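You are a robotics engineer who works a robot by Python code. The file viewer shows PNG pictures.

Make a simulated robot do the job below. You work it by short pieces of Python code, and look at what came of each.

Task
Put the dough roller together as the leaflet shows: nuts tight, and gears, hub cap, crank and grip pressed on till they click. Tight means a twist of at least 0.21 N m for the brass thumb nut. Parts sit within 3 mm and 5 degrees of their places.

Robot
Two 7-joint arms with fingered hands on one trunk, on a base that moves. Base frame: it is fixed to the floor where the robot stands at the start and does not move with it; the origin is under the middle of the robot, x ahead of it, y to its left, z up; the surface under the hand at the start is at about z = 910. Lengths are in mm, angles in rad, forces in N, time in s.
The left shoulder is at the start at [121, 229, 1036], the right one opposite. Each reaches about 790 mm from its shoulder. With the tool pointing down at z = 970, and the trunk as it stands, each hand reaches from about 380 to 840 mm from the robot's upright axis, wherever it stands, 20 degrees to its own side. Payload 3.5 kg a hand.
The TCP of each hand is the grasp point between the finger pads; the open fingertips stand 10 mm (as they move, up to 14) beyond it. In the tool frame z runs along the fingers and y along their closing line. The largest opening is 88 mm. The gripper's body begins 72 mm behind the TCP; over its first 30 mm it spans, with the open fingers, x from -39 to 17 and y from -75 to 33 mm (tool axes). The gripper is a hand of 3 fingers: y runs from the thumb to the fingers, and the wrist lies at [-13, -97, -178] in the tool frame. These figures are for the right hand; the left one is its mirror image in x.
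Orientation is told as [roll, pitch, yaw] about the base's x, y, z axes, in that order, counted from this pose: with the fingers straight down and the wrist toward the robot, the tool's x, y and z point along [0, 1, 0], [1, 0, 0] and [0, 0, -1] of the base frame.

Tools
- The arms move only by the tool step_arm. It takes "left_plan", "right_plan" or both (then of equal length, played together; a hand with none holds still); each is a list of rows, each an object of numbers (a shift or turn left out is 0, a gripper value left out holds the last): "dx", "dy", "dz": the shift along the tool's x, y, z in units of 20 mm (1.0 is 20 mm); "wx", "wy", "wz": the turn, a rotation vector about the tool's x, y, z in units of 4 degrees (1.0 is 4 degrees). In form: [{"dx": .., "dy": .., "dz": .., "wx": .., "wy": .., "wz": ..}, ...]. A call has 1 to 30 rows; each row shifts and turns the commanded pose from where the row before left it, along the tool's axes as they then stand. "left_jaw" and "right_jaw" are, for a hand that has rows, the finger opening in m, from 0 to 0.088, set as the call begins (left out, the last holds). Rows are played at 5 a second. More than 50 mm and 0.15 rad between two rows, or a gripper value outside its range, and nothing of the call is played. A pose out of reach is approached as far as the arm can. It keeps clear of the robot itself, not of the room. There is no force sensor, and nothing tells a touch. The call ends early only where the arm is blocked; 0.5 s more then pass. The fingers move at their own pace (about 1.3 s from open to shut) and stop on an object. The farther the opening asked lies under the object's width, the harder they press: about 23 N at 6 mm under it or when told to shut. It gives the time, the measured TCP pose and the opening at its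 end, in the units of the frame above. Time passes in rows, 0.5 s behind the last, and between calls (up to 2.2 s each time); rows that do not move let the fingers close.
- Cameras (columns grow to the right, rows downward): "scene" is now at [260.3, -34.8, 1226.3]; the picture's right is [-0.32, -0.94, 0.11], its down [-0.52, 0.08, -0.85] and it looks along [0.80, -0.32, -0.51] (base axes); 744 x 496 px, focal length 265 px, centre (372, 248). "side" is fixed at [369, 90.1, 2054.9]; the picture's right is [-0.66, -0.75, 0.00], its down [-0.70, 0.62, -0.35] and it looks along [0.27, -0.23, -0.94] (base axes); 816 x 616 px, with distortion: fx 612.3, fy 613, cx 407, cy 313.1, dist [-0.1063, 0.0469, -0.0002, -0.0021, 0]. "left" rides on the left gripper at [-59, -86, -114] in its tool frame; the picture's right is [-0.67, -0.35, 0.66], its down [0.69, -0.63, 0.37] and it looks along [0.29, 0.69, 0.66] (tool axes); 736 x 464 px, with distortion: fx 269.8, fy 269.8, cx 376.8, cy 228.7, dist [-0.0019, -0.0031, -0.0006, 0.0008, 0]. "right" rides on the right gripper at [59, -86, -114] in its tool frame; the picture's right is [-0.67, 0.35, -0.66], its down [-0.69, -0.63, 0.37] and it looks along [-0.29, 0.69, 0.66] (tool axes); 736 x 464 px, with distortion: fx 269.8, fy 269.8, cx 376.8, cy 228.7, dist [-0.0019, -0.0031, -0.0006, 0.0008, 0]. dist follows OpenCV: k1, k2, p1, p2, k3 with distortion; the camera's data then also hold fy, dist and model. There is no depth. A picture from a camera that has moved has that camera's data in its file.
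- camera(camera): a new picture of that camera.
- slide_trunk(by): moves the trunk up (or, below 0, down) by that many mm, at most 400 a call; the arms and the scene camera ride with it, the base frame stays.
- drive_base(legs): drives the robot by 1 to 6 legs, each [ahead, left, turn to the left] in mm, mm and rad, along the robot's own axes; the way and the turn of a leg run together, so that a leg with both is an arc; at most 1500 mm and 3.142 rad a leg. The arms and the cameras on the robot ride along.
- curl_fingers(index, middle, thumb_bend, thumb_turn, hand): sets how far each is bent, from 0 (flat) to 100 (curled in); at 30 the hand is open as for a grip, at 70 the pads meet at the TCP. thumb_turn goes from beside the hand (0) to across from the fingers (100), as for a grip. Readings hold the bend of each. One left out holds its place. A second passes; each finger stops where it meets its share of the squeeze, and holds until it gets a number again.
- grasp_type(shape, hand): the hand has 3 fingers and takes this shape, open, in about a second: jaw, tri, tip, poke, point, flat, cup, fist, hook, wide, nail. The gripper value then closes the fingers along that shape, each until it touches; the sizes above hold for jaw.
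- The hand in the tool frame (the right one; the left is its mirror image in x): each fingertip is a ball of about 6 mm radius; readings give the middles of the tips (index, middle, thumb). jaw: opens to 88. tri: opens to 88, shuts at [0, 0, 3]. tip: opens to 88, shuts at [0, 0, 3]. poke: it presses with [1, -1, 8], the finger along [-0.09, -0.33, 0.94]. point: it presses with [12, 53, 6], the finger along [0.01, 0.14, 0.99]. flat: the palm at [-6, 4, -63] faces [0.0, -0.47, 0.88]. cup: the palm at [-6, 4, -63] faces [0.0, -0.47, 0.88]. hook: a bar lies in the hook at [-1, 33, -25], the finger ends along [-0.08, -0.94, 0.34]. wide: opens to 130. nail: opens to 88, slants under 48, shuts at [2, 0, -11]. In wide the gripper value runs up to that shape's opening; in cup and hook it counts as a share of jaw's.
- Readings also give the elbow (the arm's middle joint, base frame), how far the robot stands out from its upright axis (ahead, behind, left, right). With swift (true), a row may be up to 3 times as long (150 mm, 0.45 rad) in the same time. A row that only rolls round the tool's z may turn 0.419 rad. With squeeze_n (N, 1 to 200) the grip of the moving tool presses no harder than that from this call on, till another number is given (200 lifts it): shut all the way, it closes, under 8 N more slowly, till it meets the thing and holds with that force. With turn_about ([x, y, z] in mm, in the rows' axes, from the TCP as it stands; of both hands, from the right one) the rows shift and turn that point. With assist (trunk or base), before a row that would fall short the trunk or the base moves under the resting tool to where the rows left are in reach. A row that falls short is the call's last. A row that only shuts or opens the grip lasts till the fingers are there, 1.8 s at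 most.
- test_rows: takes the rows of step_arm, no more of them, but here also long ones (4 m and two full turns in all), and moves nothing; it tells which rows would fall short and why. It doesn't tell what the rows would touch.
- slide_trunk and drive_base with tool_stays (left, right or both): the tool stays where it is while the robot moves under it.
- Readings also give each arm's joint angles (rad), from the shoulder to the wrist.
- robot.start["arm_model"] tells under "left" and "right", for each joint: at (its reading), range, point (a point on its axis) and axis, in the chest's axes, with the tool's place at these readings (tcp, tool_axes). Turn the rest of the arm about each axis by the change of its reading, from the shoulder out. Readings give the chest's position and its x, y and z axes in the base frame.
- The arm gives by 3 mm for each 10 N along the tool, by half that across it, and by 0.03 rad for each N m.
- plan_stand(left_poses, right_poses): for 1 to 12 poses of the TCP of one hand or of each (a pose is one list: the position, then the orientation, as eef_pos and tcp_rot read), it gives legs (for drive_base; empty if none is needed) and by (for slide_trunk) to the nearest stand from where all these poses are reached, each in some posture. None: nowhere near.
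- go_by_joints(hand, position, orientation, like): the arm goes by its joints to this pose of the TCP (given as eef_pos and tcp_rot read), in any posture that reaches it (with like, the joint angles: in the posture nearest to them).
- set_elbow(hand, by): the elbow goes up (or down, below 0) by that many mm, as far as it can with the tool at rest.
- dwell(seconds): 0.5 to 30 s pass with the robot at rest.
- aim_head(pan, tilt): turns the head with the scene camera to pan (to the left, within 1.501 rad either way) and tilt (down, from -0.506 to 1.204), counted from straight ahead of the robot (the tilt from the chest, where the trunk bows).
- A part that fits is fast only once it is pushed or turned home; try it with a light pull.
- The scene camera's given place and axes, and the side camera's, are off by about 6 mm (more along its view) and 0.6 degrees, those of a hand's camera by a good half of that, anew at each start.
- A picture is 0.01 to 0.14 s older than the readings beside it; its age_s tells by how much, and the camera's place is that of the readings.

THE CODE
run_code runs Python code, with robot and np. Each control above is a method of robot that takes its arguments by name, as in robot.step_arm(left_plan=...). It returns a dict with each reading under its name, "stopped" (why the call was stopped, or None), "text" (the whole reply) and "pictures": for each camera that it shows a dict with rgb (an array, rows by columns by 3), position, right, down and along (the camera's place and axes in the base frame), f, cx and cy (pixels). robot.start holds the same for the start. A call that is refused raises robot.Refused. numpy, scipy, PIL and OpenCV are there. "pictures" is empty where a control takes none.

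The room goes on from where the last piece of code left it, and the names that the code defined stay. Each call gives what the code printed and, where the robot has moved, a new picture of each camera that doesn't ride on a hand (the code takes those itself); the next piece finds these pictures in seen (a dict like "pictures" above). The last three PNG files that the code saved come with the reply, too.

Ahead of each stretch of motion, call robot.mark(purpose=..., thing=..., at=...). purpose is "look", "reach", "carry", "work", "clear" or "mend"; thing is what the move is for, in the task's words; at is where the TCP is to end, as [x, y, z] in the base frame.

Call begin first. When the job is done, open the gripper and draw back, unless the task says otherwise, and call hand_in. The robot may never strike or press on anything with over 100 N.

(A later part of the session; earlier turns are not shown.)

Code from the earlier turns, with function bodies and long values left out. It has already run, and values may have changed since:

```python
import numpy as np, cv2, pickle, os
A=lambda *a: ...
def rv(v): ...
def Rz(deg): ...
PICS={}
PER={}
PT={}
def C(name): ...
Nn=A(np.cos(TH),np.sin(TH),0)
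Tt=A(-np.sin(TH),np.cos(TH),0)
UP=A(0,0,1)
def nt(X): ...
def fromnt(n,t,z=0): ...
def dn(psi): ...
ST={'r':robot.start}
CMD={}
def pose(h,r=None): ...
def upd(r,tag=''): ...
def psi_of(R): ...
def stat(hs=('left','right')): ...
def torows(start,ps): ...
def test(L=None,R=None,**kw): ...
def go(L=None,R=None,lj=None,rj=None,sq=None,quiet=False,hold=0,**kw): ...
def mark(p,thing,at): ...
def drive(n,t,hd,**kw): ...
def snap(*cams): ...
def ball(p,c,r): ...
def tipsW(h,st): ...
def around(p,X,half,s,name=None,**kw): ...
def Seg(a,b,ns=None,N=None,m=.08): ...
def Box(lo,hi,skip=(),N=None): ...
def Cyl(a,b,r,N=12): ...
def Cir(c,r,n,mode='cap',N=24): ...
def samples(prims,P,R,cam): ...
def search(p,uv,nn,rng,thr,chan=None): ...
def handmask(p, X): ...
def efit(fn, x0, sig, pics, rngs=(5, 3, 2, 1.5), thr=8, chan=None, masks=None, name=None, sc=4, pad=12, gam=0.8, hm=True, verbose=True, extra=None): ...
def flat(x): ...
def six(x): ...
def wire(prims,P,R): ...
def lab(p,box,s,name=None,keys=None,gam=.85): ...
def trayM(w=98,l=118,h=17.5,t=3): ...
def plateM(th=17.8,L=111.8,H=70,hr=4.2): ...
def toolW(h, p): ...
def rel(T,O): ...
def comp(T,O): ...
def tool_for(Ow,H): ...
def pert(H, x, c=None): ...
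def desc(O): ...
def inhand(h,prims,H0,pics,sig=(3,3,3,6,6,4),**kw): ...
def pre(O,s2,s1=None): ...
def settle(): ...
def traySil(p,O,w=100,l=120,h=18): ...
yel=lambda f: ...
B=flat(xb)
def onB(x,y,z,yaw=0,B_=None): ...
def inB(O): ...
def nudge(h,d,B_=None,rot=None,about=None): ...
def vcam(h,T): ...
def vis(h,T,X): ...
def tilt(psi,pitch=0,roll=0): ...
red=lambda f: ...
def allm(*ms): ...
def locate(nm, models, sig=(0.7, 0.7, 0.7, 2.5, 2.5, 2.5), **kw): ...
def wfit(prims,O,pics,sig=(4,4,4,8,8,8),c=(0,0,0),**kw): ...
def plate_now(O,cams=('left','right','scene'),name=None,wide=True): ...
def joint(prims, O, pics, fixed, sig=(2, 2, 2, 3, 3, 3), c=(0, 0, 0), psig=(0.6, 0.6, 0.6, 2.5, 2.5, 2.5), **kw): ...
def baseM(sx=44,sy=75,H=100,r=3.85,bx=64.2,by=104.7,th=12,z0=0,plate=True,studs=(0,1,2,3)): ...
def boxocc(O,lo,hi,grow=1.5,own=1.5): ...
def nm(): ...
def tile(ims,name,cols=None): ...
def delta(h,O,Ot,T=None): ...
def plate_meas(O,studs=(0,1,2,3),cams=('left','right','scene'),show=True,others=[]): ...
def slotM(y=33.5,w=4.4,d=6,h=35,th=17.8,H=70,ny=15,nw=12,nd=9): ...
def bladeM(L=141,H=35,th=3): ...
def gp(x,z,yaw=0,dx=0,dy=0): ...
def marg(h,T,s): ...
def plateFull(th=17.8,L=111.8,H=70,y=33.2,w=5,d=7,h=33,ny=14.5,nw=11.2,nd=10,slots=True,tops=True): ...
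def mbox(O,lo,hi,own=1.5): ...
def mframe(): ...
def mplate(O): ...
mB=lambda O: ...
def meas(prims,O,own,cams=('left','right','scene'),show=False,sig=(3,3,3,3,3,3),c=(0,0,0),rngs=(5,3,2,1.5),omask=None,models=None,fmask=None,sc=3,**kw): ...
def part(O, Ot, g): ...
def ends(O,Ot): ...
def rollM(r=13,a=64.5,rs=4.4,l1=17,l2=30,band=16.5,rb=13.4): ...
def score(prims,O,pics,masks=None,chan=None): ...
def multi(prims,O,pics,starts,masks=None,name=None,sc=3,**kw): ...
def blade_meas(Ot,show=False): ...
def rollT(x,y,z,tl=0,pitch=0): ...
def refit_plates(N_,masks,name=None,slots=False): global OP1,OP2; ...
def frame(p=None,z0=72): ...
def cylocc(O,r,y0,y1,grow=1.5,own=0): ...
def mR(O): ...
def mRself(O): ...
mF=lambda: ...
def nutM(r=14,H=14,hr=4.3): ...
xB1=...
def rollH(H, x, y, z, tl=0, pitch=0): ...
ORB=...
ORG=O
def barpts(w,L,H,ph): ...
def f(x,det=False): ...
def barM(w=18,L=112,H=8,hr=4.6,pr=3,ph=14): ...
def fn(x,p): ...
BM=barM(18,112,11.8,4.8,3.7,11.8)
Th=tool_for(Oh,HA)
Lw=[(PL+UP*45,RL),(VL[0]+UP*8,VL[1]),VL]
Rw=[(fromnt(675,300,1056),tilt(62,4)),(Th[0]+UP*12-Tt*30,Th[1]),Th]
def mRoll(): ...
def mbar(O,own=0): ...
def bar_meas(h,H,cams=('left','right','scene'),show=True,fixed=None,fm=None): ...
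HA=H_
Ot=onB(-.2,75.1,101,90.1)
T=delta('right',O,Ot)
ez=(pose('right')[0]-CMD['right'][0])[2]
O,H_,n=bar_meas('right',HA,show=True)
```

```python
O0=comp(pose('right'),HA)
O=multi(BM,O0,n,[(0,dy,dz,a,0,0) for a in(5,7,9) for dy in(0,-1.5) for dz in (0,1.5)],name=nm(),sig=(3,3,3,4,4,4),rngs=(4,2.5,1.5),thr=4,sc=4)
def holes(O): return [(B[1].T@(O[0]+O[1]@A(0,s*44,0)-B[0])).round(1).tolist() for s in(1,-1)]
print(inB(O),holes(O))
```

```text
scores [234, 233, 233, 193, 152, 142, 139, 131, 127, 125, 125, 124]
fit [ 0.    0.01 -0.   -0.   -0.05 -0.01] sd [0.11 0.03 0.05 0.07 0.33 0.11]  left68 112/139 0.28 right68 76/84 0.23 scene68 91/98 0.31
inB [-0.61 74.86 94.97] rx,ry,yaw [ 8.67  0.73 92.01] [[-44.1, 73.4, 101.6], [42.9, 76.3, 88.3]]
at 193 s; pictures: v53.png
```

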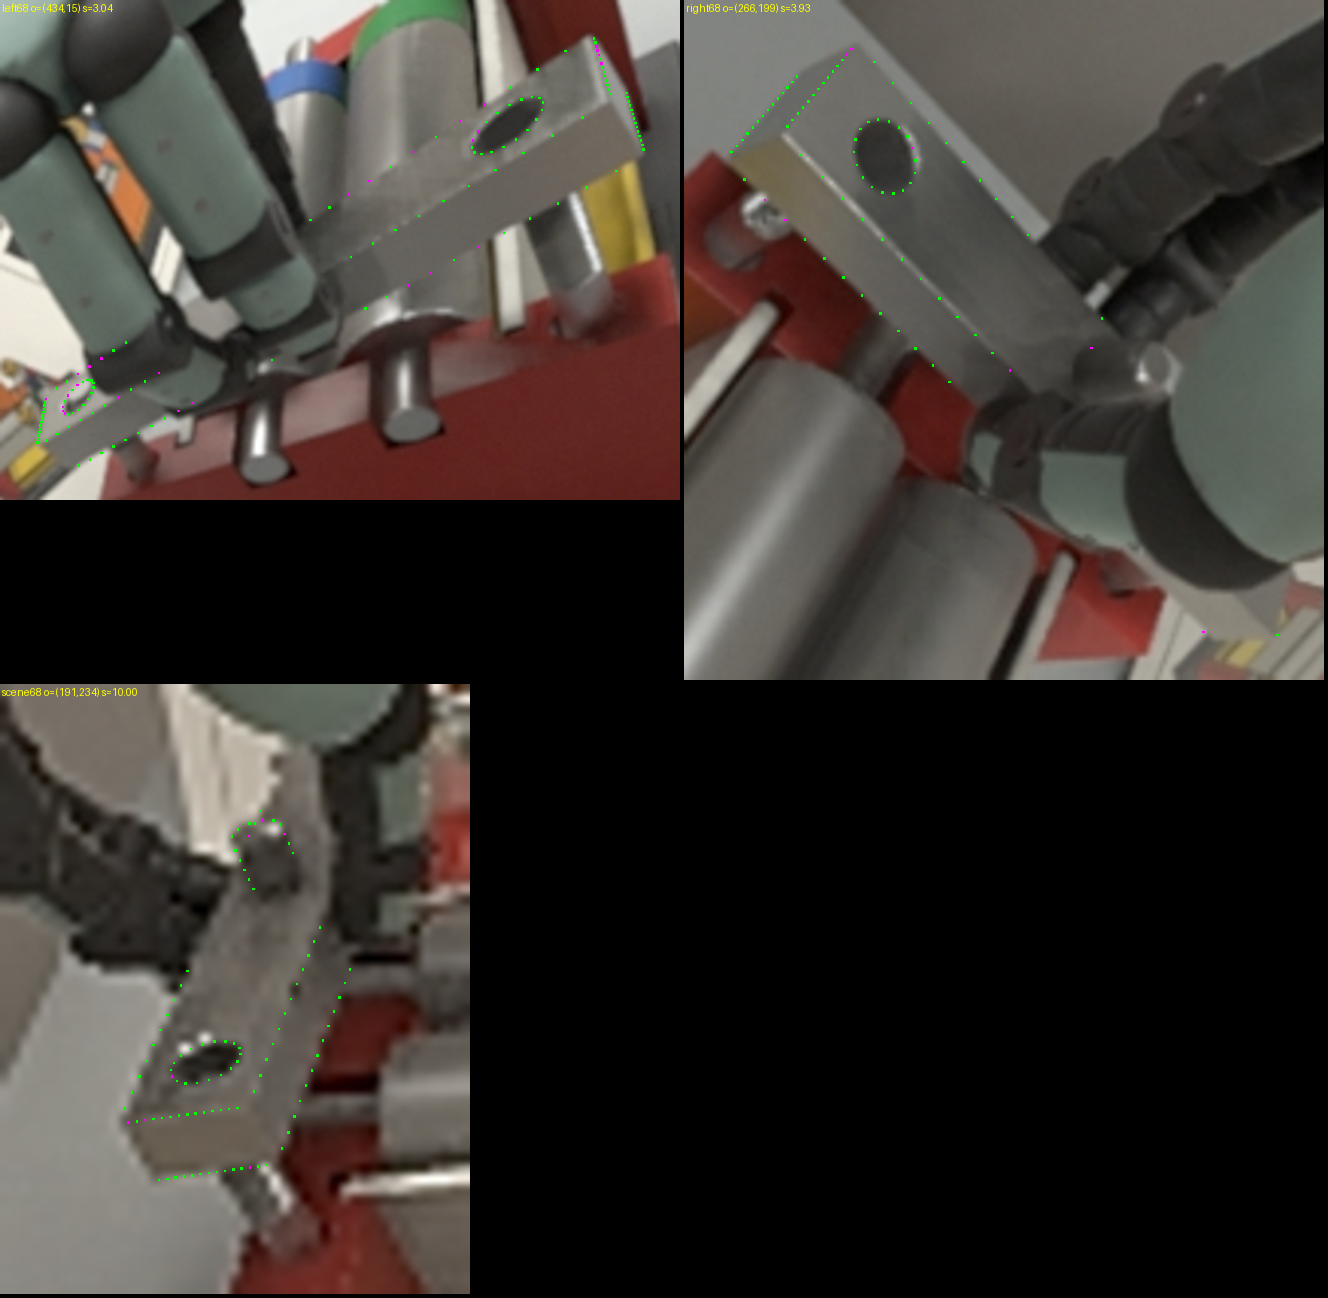

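```python
OBAR=O
pics=['left66','right66','scene66','left67','right67','scene67','left64','right64','scene64']
Ob={'66':onB(-.09,76.78,107.57,89.6),'67':onB(-.79,75.25,101.46,90.37)}
def mk_(p,X,uv):
    m=allm(mframe(),mRoll())(p,X,uv); k=p['name'][-2:]
    if k in Ob: m&=boxocc(Ob[k],(-9,-56,-1),(9,56,13),own=0)(p,X,uv)
    return m
for sx,sy in((-44,75),(44,75)):
    fn=lambda x,p:[([Cyl((x[0],x[1],80),(x[0],x[1],x[2]-2),x[3],N=16),Cir((x[0],x[1],x[2]-1),x[3],(0,0,1),'far',16)],*B)]
    x=efit(fn,[sx,sy,100,4],[1,1,2,.5],pics,rngs=(2,1.5,1.2),masks=mk_,thr=5,name=nm(),sc=3.9)
```

```text
fit [-44.08  75.89  98.45   3.63] sd [0.03 0.1  0.23 0.03]  left66 32/32 0.15 right66 6/19 0.58 scene66 24/25 0.22 left67 22/22 0.14 right67 0/0 0.00 scene67 7/7 0.10 left64 10/40 0.31 right64 0/0 0.00 scene64 35/35 0.25
fit [ 44.02  75.42 100.     3.84] sd [0.08 0.12 2.   0.07]  left66 27/29 0.28 right66 11/11 0.16 scene66 4/5 0.45 left67 14/19 0.34 right67 0/2 0.00 scene67 0/0 0.00 left64 0/0 0.00 right64 0/0 0.00 scene64 0/0 0.00
at 193 s; pictures: v54.png, v55.png
```

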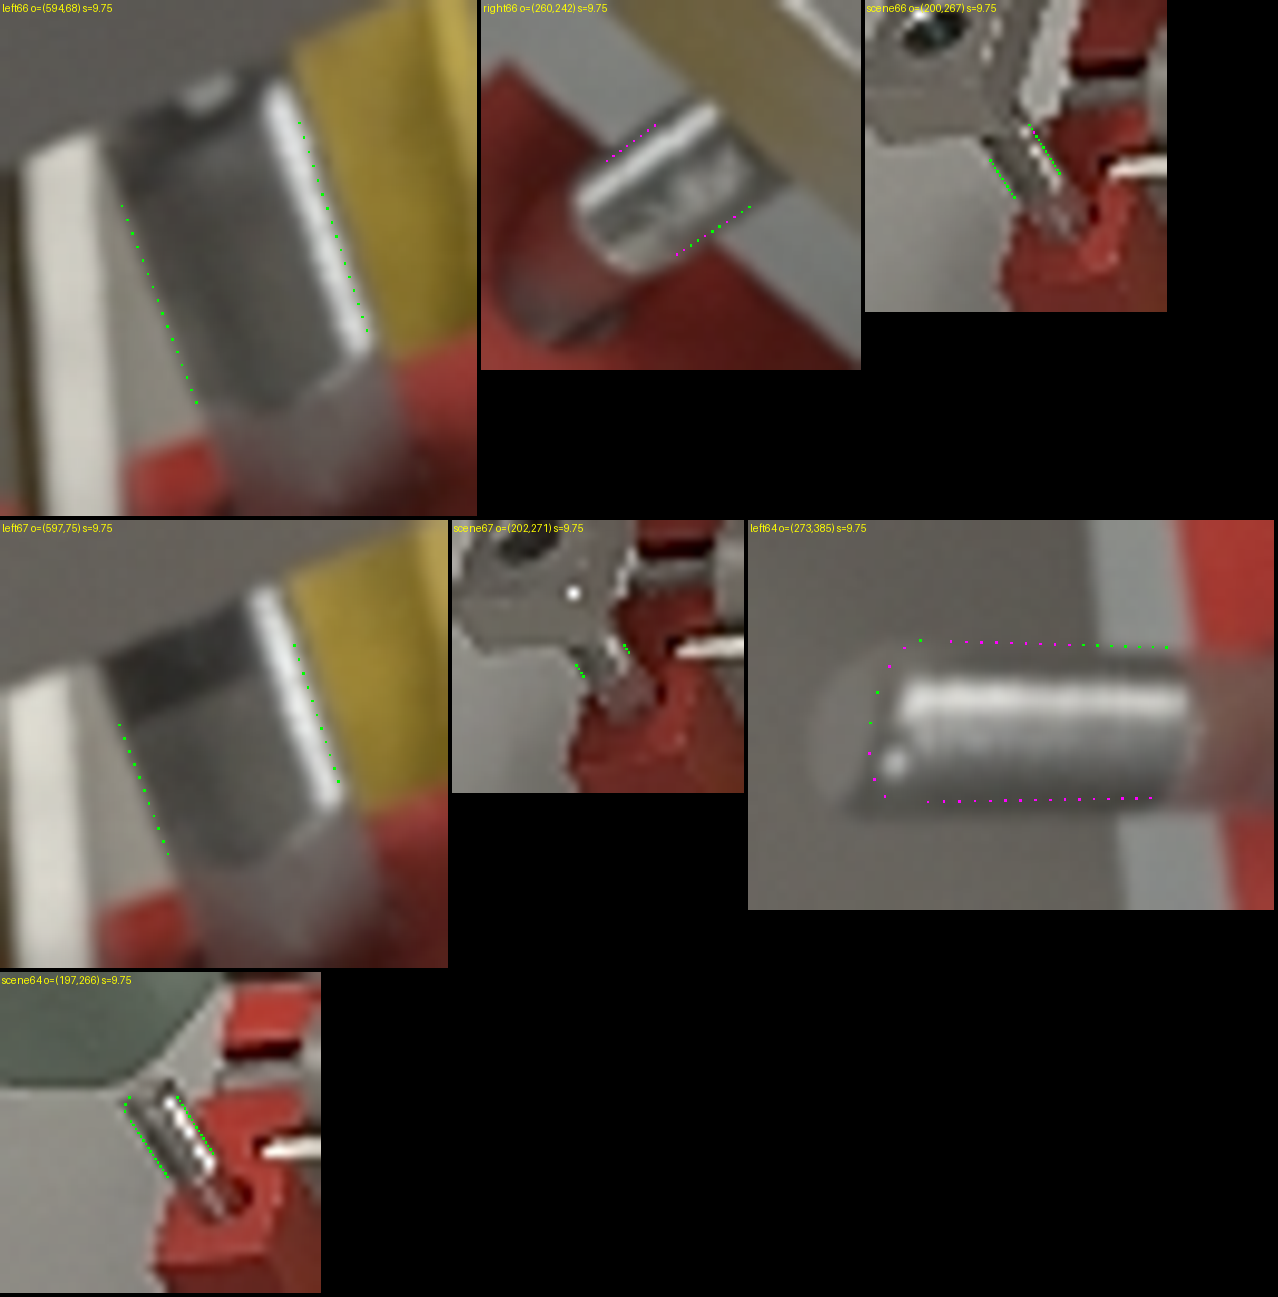

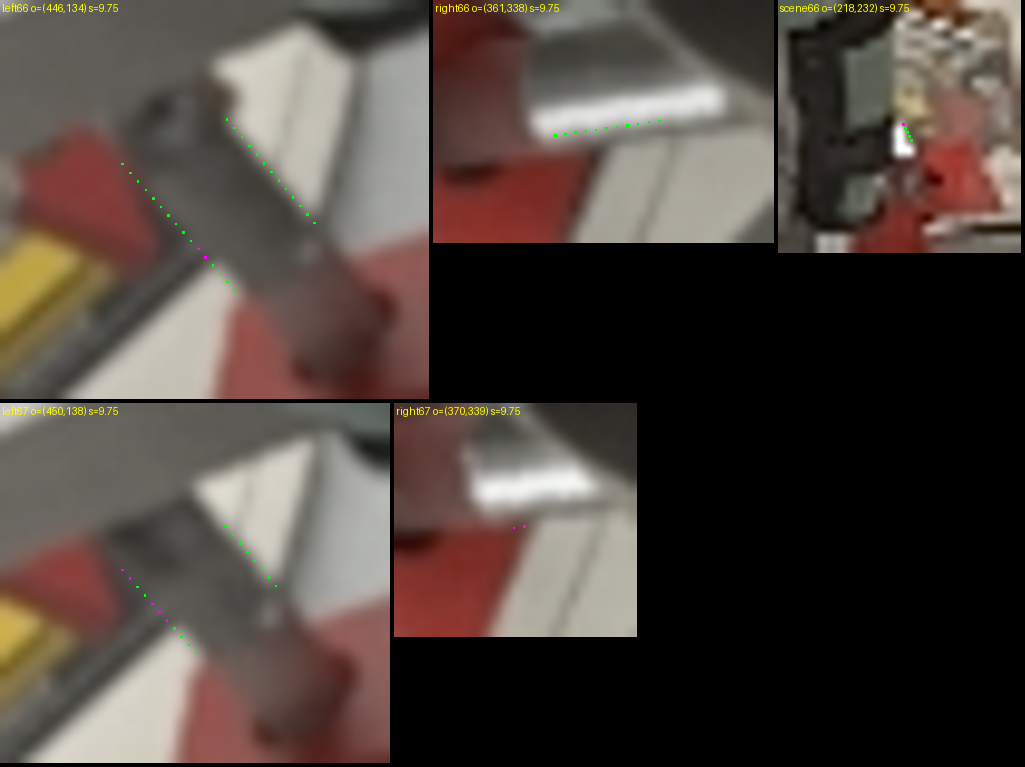

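```python
def barT(x,y,z,rx=0,yaw=90): 
    o=onB(x,y,z,yaw); return o[0],o[1]@rv([np.radians(rx),0,0])
T1=delta('right',OBAR,barT(-.5,75.9,95.7,7.6,90)); T1=(T1[0]+UP*1.3,T1[1])
mark('mend','cap bar',T1[0])
go(R=[T1],v=1.5,w=.012,hold=1)
def bar_meas(h,H,cams=('left','right','scene'),show=True,fixed=None,fm=None,tl=(0,)):
    n=snap(*cams); O=comp(pose(h),H)
    for k in n:
        if k.startswith('side'): continue
        locate(k,fixed or frame,masks=allm(mframe(),mRoll(),boxocc(O,(-9,-56,-1),(9,56,13),own=0),*([fm] if fm else [])),rngs=(4,2.5,1.5),verbose=False)
    print([PER[k].round(1).tolist() for k in n])
    O=multi(BM,O,n,[(dx,0,dz,a,0,0) for a in tl for dx,dz in((0,0),(1.5,0),(-1.5,0),(0,1.5),(0,-1.5))],name=nm() if show else None,sig=(3,3,3,4,4,4),rngs=(4,2.5,1.5),thr=4,sc=3)
    Hn=rel(pose(h),O); print(inB(O),'holes',holes(O),'in hand',Hn[0].round(1)); return O,Hn,n
HA=rel(pose('right',PICS['right68']['st']),OBAR)
O,H_,n=bar_meas('right',HA,tl=(0,-3,2))
```

```text
r t194 nt [ 653.9  522.8 1032.4] psi 91.6 z [ 0.01  0.03 -1.  ] err [ 0.1 -0.8  1.5] rot [0.06 0.24 0.13] w 11.1 q [ 1.5  0.3 -0.8  1.3  1.8 -1.5  0.2] el [ 576.  159. 1120.]
['left69', 'right69', 'scene69']
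[[0.2, 0.1, -1.0, 2.0, 1.5, 0.1], [-0.7, 1.3, 0.0, 2.9, 2.8, -1.7], [-0.3, -0.3, 0.4, 0.3, 1.4, 0.8]]
  scores [219, 219, 219, 219, 191, 191, 189, 181, 172, 169, 160, 122, 87, 84, 74]
fit [ 0.   -0.    0.   -0.   -0.01 -0.  ] sd [0.1  0.03 0.05 0.07 0.32 0.11]  left69 108/139 0.28 right69 78/84 0.29 scene69 85/98 0.33
inB [-0.79 75.81 96.37] rx,ry,yaw [ 3.63 -0.17 90.11] holes [[-44.7, 75.7, 99.2], [43.1, 75.9, 93.6]] in hand [-2.1 -2.3 12.3]
at 195 s; pictures: scene, side, v56.png
```

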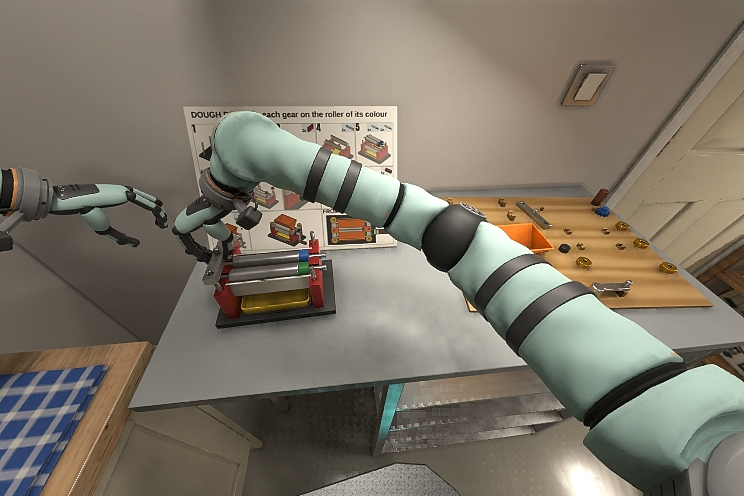

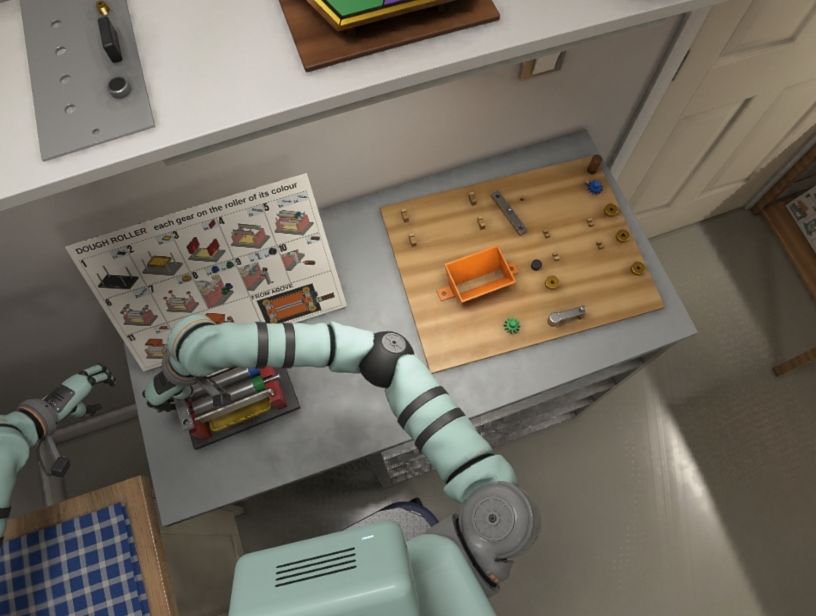

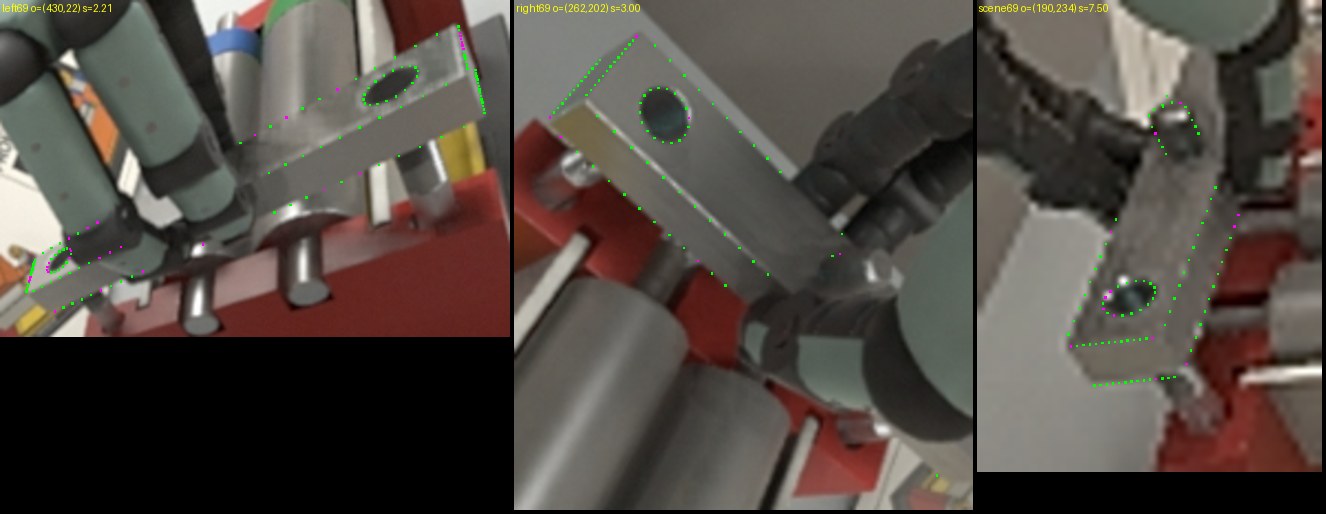

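```python
HA=H_
T1=delta('right',O,barT(-.5,75.8,91,0.5,90))
mark('carry','cap bar',T1[0]-UP*15)
go(R=[T1],v=2.5,w=.03,blend=0)
ez=(pose('right')[0]-CMD['right'][0])[2]
if ez<2:
    go(R=[(T1[0]-UP*15,T1[1])],v=5)
O,H_,n=bar_meas('right',HA,tl=(0,-3,3))
```

```text
r t196 nt [ 654.6  523.5 1025.5] psi 91.2 z [ 0.07  0.03 -1.  ] err [ 1.2 -0.2  0.2] rot [-0.02  0.1  -0.25] w 11.1 q [ 1.5  0.3 -0.8  1.3  1.8 -1.5  0.2] el [ 577.  159. 1115.]
r t197 nt [ 654.1  522.4 1013.1] psi 91.2 z [ 0.07  0.03 -1.  ] err [ 0.6 -1.3  2.8] rot [-0.14  0.1  -0.25] w 11.1 q [ 1.5  0.3 -0.8  1.4  1.7 -1.5  0.2] el [ 574.  160. 1101.]
['left70', 'right70', 'scene70']
[[-0.3, 1.0, -0.3, 0.9, 3.0, 2.8], [-0.7, 0.7, -0.9, 0.3, 0.9, 3.8], [-0.6, -0.2, 0.3, -0.7, 1.2, 2.0]]
  scores [203, 202, 202, 202, 201, 198, 163, 153, 152, 152, 127, 122, 122, 112, 107]
fit [-0.01  0.01  0.01 -0.    0.05 -0.  ] sd [0.1  0.04 0.06 0.08 0.36 0.1 ]  left70 100/125 0.28 right70 73/86 0.29 scene70 75/96 0.29
inB [-0.47 75.71 75.92] rx,ry,yaw [ 0.32 -0.38 89.47] holes [[-44.5, 76.1, 76.2], [43.5, 75.3, 75.7]] in hand [-1.4 -1.8 13.6]
at 197 s; pictures: scene, side, v57.png
```

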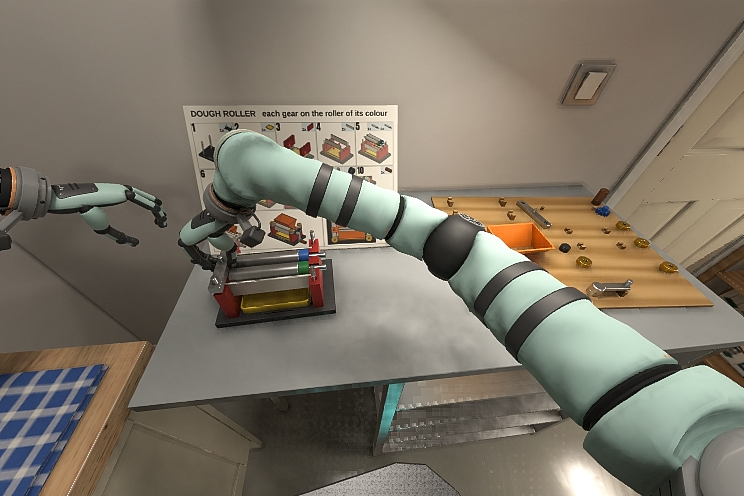

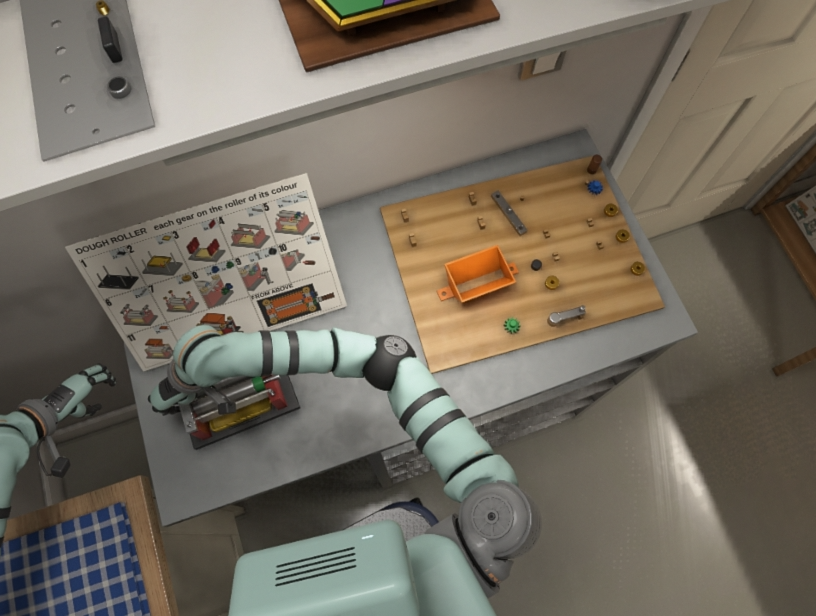

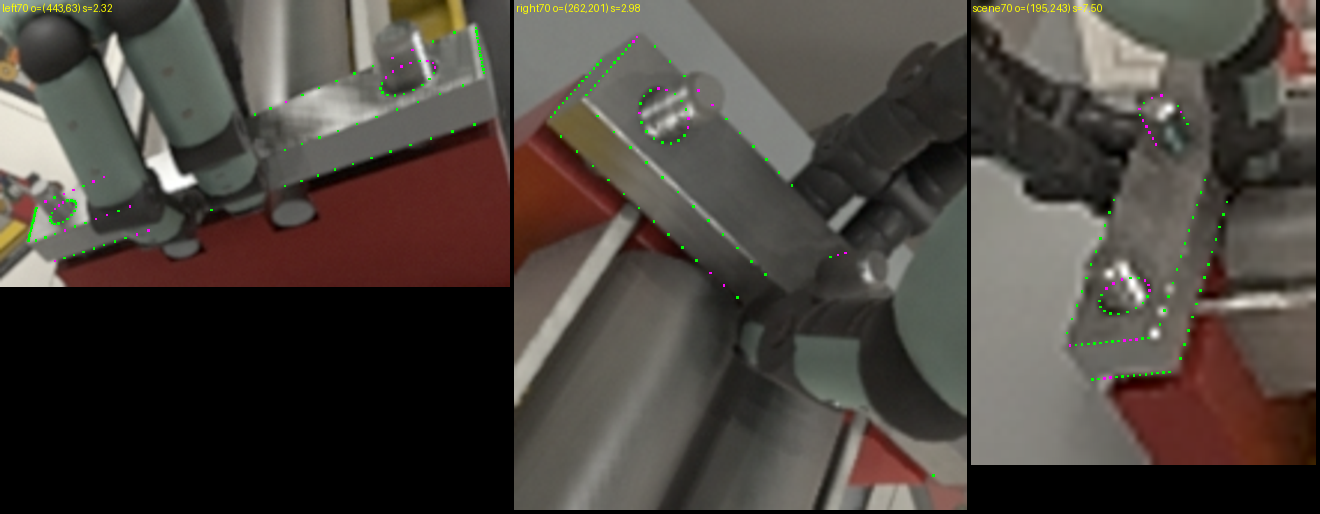

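```python
P,R=CMD['right']
mark('clear','cap bar',P+UP*45)
rows=torows(CMD['right'],[(P+UP*1,R),(P+UP*2,R),(P+UP*5,R),(P+UP*15,R),(P+UP*30,R),(P+UP*45,R)])
upd(robot.step_arm(right_plan=rows,right_jaw=0.040),'open'); CMD['right']=(P+UP*45,R); stat('right')
print(ST['r']['right_fingertips'])
O,H_,n=bar_meas('right',rel(pose('right'),barT(0,75.7,70)))
OC2=O
print([ (k,nt(PT[k]).round(1)) for k in('n1','n2','n3','n4','b1n','b1f')],xB1)
```

```text
r t199 nt [ 654.4  523.8 1055.4] psi 91.4 z [ 0.07  0.02 -1.  ] err [0.9 0.1 0.1] rot [-0.25  0.09 -0.07] w 39.5 q [ 1.6  0.3 -0.8  1.3  1.8 -1.6  0.2] el [ 579.  163. 1129.]
[[4.6, 26.4, 3.9], [-9.3, 25.6, 4.2], [-0.2, -27.4, 3.0]]
['left71', 'right71', 'scene71']
[[0.2, 0.6, -0.1, 1.6, 4.4, 1.6], [-1.0, 0.9, -0.1, 1.9, 2.7, 2.3], [-0.0, -0.4, 0.1, 0.1, 1.5, 1.0]]
  scores [269, 268, 268, 268, 268]
fit [-0.01 -0.    0.   -0.02  0.06  0.02] sd [0.08 0.04 0.05 0.08 0.33 0.08]  left71 138/170 0.25 right71 80/124 0.35 scene71 121/141 0.39
inB [-0.26 75.73 70.34] rx,ry,yaw [-0.07 -0.1  89.23] holes [[-44.3, 76.3, 70.3], [43.7, 75.1, 70.4]] in hand [ 2.2 -4.2 61.3]
[('n1', array([ 670.5, -213.8,  929.8])), ('n2', array([ 781.7, -405. ,  929.8])), ('n3', array([ 717.1, -401.1,  929.8])), ('n4', array([ 639.1, -396. ,  929.8])), ('b1n', array([ 806.3, -203.9,  928.1])), ('b1f', array([ 892.9, -188. ,  928.1]))] [ 849.47 -196.02  915.58  -79.6    18.36  111.52   11.89    4.05    3.67   10.22]
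at 199 s; pictures: scene, side, v58.png
```

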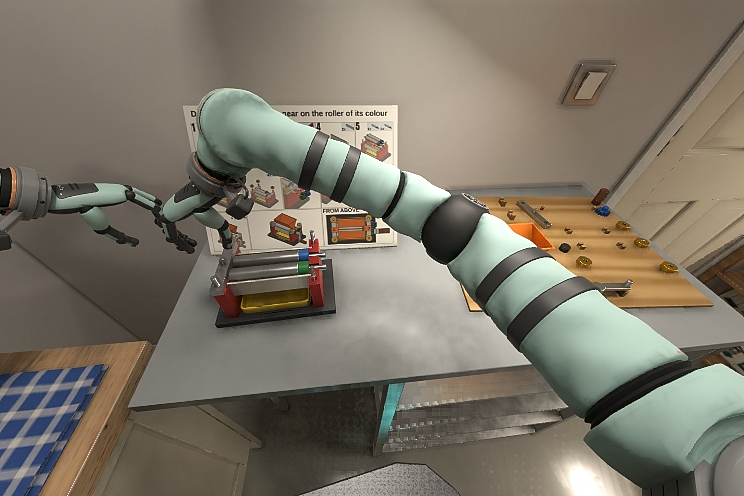

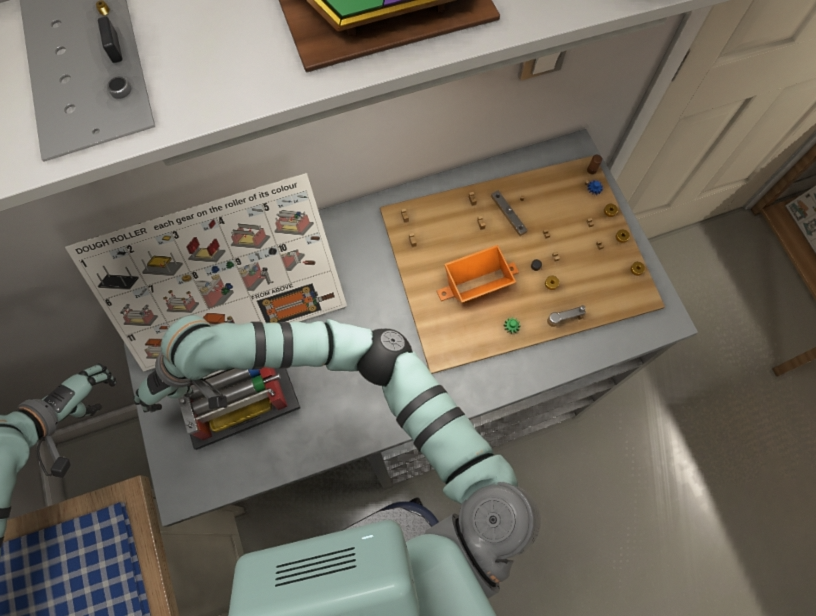

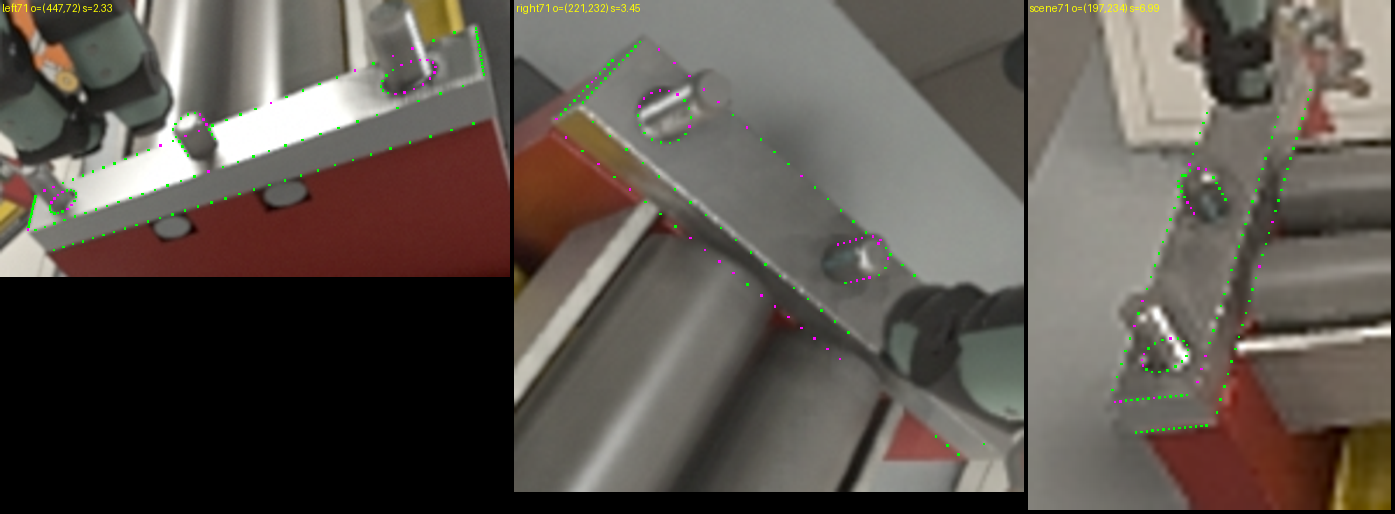

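```python
TB=(fromnt(849.5,-196,930),dn(-79.6))
for s in [(180,-200,0),(180,-250,0),(180,-250,-10),(180,-200,-10),(180,-300,-5),(180,-150,-10),(180,-200,-20),(180,-150,-20)]:
    print(s,marg('left',TB,s),marg('left',(TB[0]+UP*60,TB[1]),s),[marg('right',(fromnt(781.7,-405,930),dn(p)),s) for p in(0,20,40,60)])
```

```text
(180, -200, 0) -29 -24 [np.float64(0.83), np.float64(0.88), np.float64(0.96), np.float64(0.56)]
(180, -250, 0) -17 -10 [np.float64(0.85), np.float64(0.89), np.float64(0.99), np.float64(0.66)]
(180, -250, -10) 0.42 0.38 [np.float64(1.08), np.float64(1.09), np.float64(0.97), np.float64(0.6)]
(180, -200, -10) 0.45 0.42 [np.float64(1.05), np.float64(1.09), np.float64(0.87), np.float64(0.52)]
(180, -300, -5) 0.37 0.34 [np.float64(1.02), np.float64(1.03), np.float64(1.1), np.float64(0.71)]
(180, -150, -10) 0.46 0.43 [np.float64(1.05), np.float64(1.1), np.float64(0.76), np.float64(0.45)]
(180, -200, -20) 0.49 0.44 [np.float64(0.92), np.float64(0.94), np.float64(0.75), np.float64(0.45)]
(180, -150, -20) 0.53 0.48 [np.float64(1.01), np.float64(1.02), np.float64(0.66), np.float64(0.4)]
at 199 s; pictures: none, as the robot has not moved
```

```python
mark('reach','cap bar',TB[0])
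drive(180,-170,-14)
stat()
n=snap('scene','side')
tile([around(C(n[0]),fromnt(780,-300,925),(130,70),6,grid=0,pts=[PT[k] for k in('n1','n2','n3','n4','b1n','b1f','bg','grip')]),around(C(n[1]),fromnt(780,-300,925),(130,90),5,grid=0,pts=[PT[k] for k in('n1','n2','n3','n4','b1n','b1f','bg','grip')])],nm(),1)
```

```text
stand [ 175.7  -157.01  -14.52]
l t202 nt [ 788.6  -59.9 1049.8] psi -67.7 z [ 0.08 -0.19 -0.98] err [0. 0. 0.] rot [0. 0. 0.] w 34.1 q [ 1.3  1.4 -0.9  1.7  2.3 -1.  -0.2] el [ 530.  256. 1176.]
r t202 nt [ 698.4 -146.9 1056.6] psi 68.7 z [ 0.08 -0.   -1.  ] err [0. 0. 0.] rot [0. 0. 0.] w 39.5 q [ 1.6  0.3 -0.8  1.3  1.8 -1.6  0.2] el [ 491. -448. 1131.]
['scene72', 'side72']
scene72 origin (170, 171) s 6
side72 origin (436, 134) s 5
tile scaled 0.9725400457665904
at 202 s; pictures: scene, side, v59.png
```

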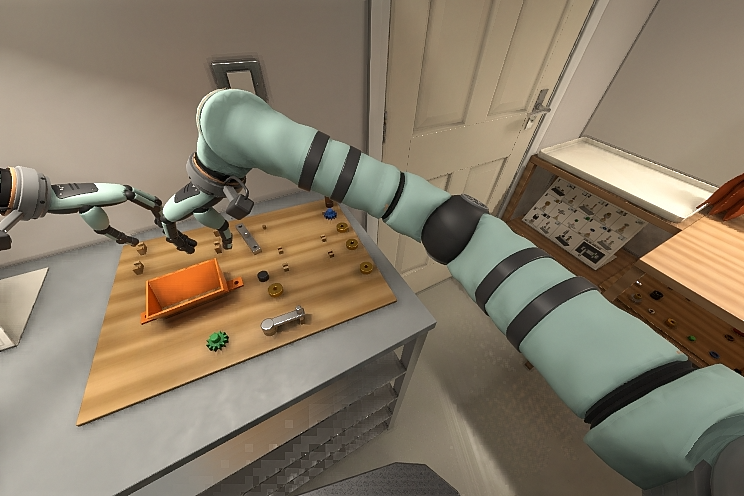

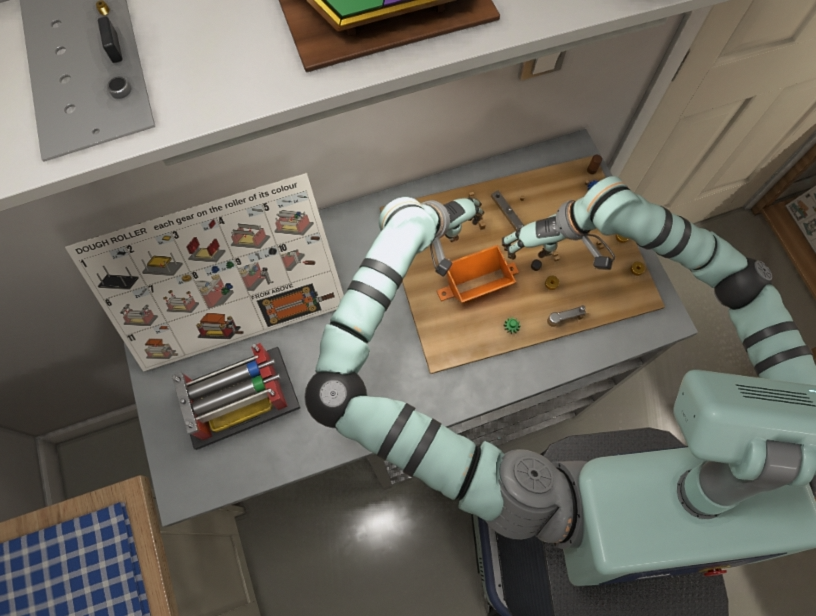

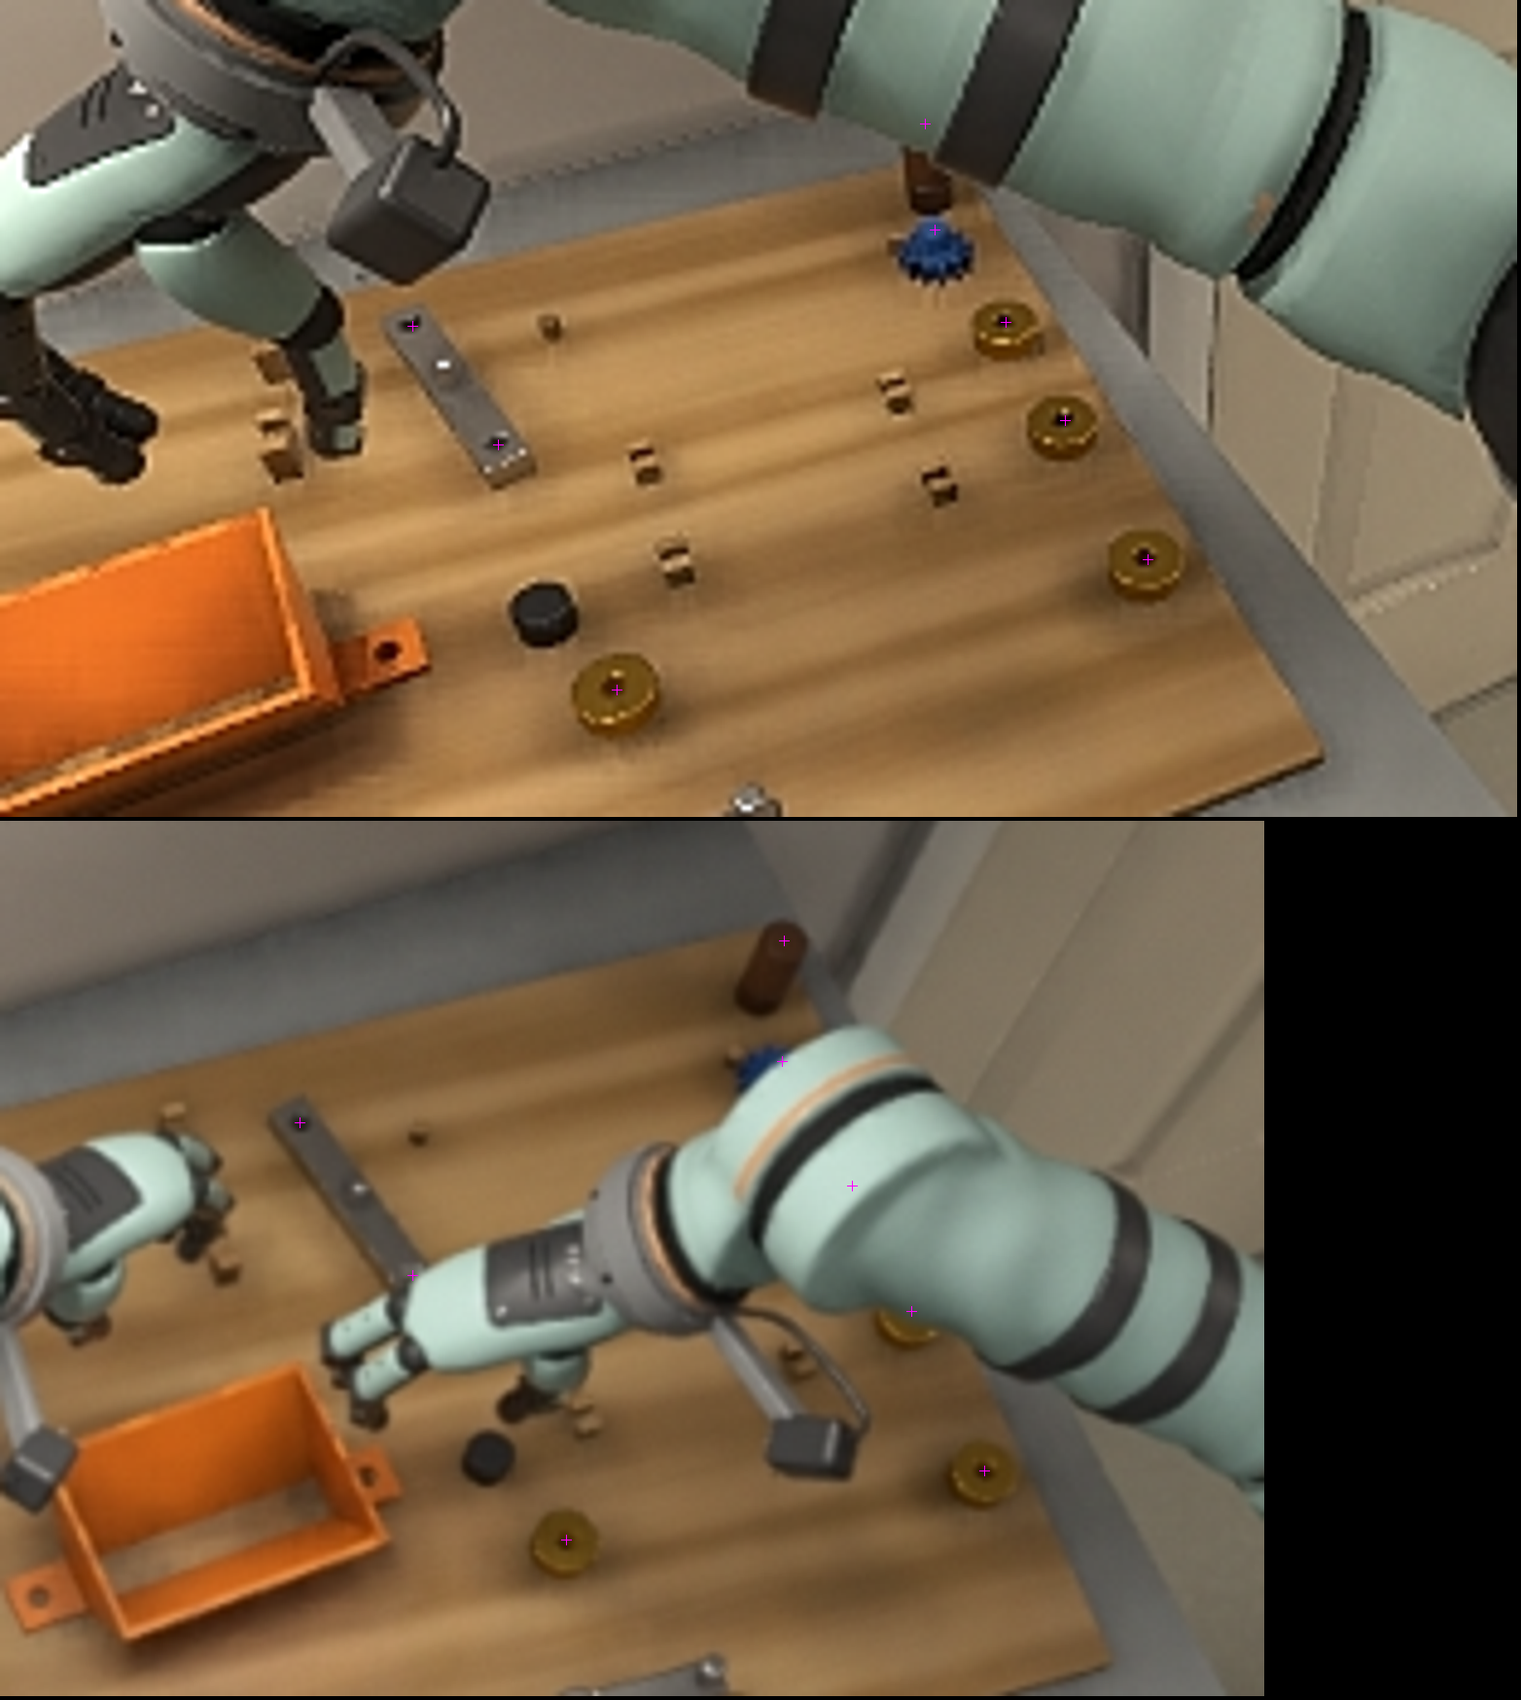

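```python
OB_=flat(xB1[:4]); 
HBL=(A(1.5,-2,13.8),rel((np.zeros(3),dn(0)),(np.zeros(3),Rz(-21.4)))[1])
TB=tool_for(OB_,HBL); print(nt(TB[0]),psi_of(TB[1]))
HN={'right':(A(-1.5,-2,14.6),HBL[1]),'left':(A(1.5,-2,14.6),HBL[1])}
def nutO(n,t,z=915.8,psi=0): return fromnt(n,t,z),Rz(psi-21.4)
TN=tool_for(nutO(781.7,-405,915.8,20),HN['right']); print(nt(TN[0]))
Lw=[(TB[0]+UP*85+Tt*15,TB[1]),(TB[0]+UP*40,TB[1])]; Rw=[(TN[0]+UP*80-Nn*5+Tt*20,TN[1]),(TN[0]+UP*40,TN[1])]
t=test(L=Lw,R=Rw)
if t.startswith('every'):
    mark('reach','cap bar',TB[0])
    go(L=Lw,R=Rw,lj=36,rj=44,v=32,w=.11,hold=1)
    n=snap('left','right','scene','side')
    tile([around(C(n[0]),OB_[0],(150,120),2.7,grid=0,pts=[PT['b1n'],PT['b1f']]),around(C(n[1]),PT['n2'],(150,120),2.7,grid=0,pts=[PT['n2'],PT['n3'],PT['bg']])],nm(),2)
```

```text
[ 848.35 -198.25  929.38] -79.6034654952056
[ 783.07 -402.91  930.4 ]
test 12 rows: every row is in reach
left fingertips at the last pose, as now bent (base frame): [[709.0, -515.0, 967.0], [723.0, -517.0, 966.0], [722.0, -470.0, 966.0]]
right fingertips at the last pose, as now bent (base frame): [[608.0, -656.0, 966.0], [608.0, -670.0, 966.0], [555.0, -659.0, 967.0]]
l t205 nt [ 847.7 -197.6  970.9] psi -79.3 z [-0. -0. -1.] err [-0.6  0.7  1.5] rot [-0.15  0.2   0.28] w 34.8 q [ 1.5  0.7 -1.1  0.9  2.2 -1.3 -0.3] el [ 612.   79. 1134.]
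r t205 nt [ 781.8 -403.8  969.8] psi 20.2 z [ 0. -0. -1.] err [-1.2 -0.9 -0.6] rot [-0.01 -0.13  0.2 ] w 43.1 q [ 1.3  0.7 -0.8  1.3  1.5 -1.4  0.6] el [ 438. -570. 1091.]
['left73', 'right73', 'scene73', 'side73']
left73 origin (286, 176) s 2.7
right73 origin (178, 179) s 2.7
at 205 s; pictures: scene, side, v60.png
```

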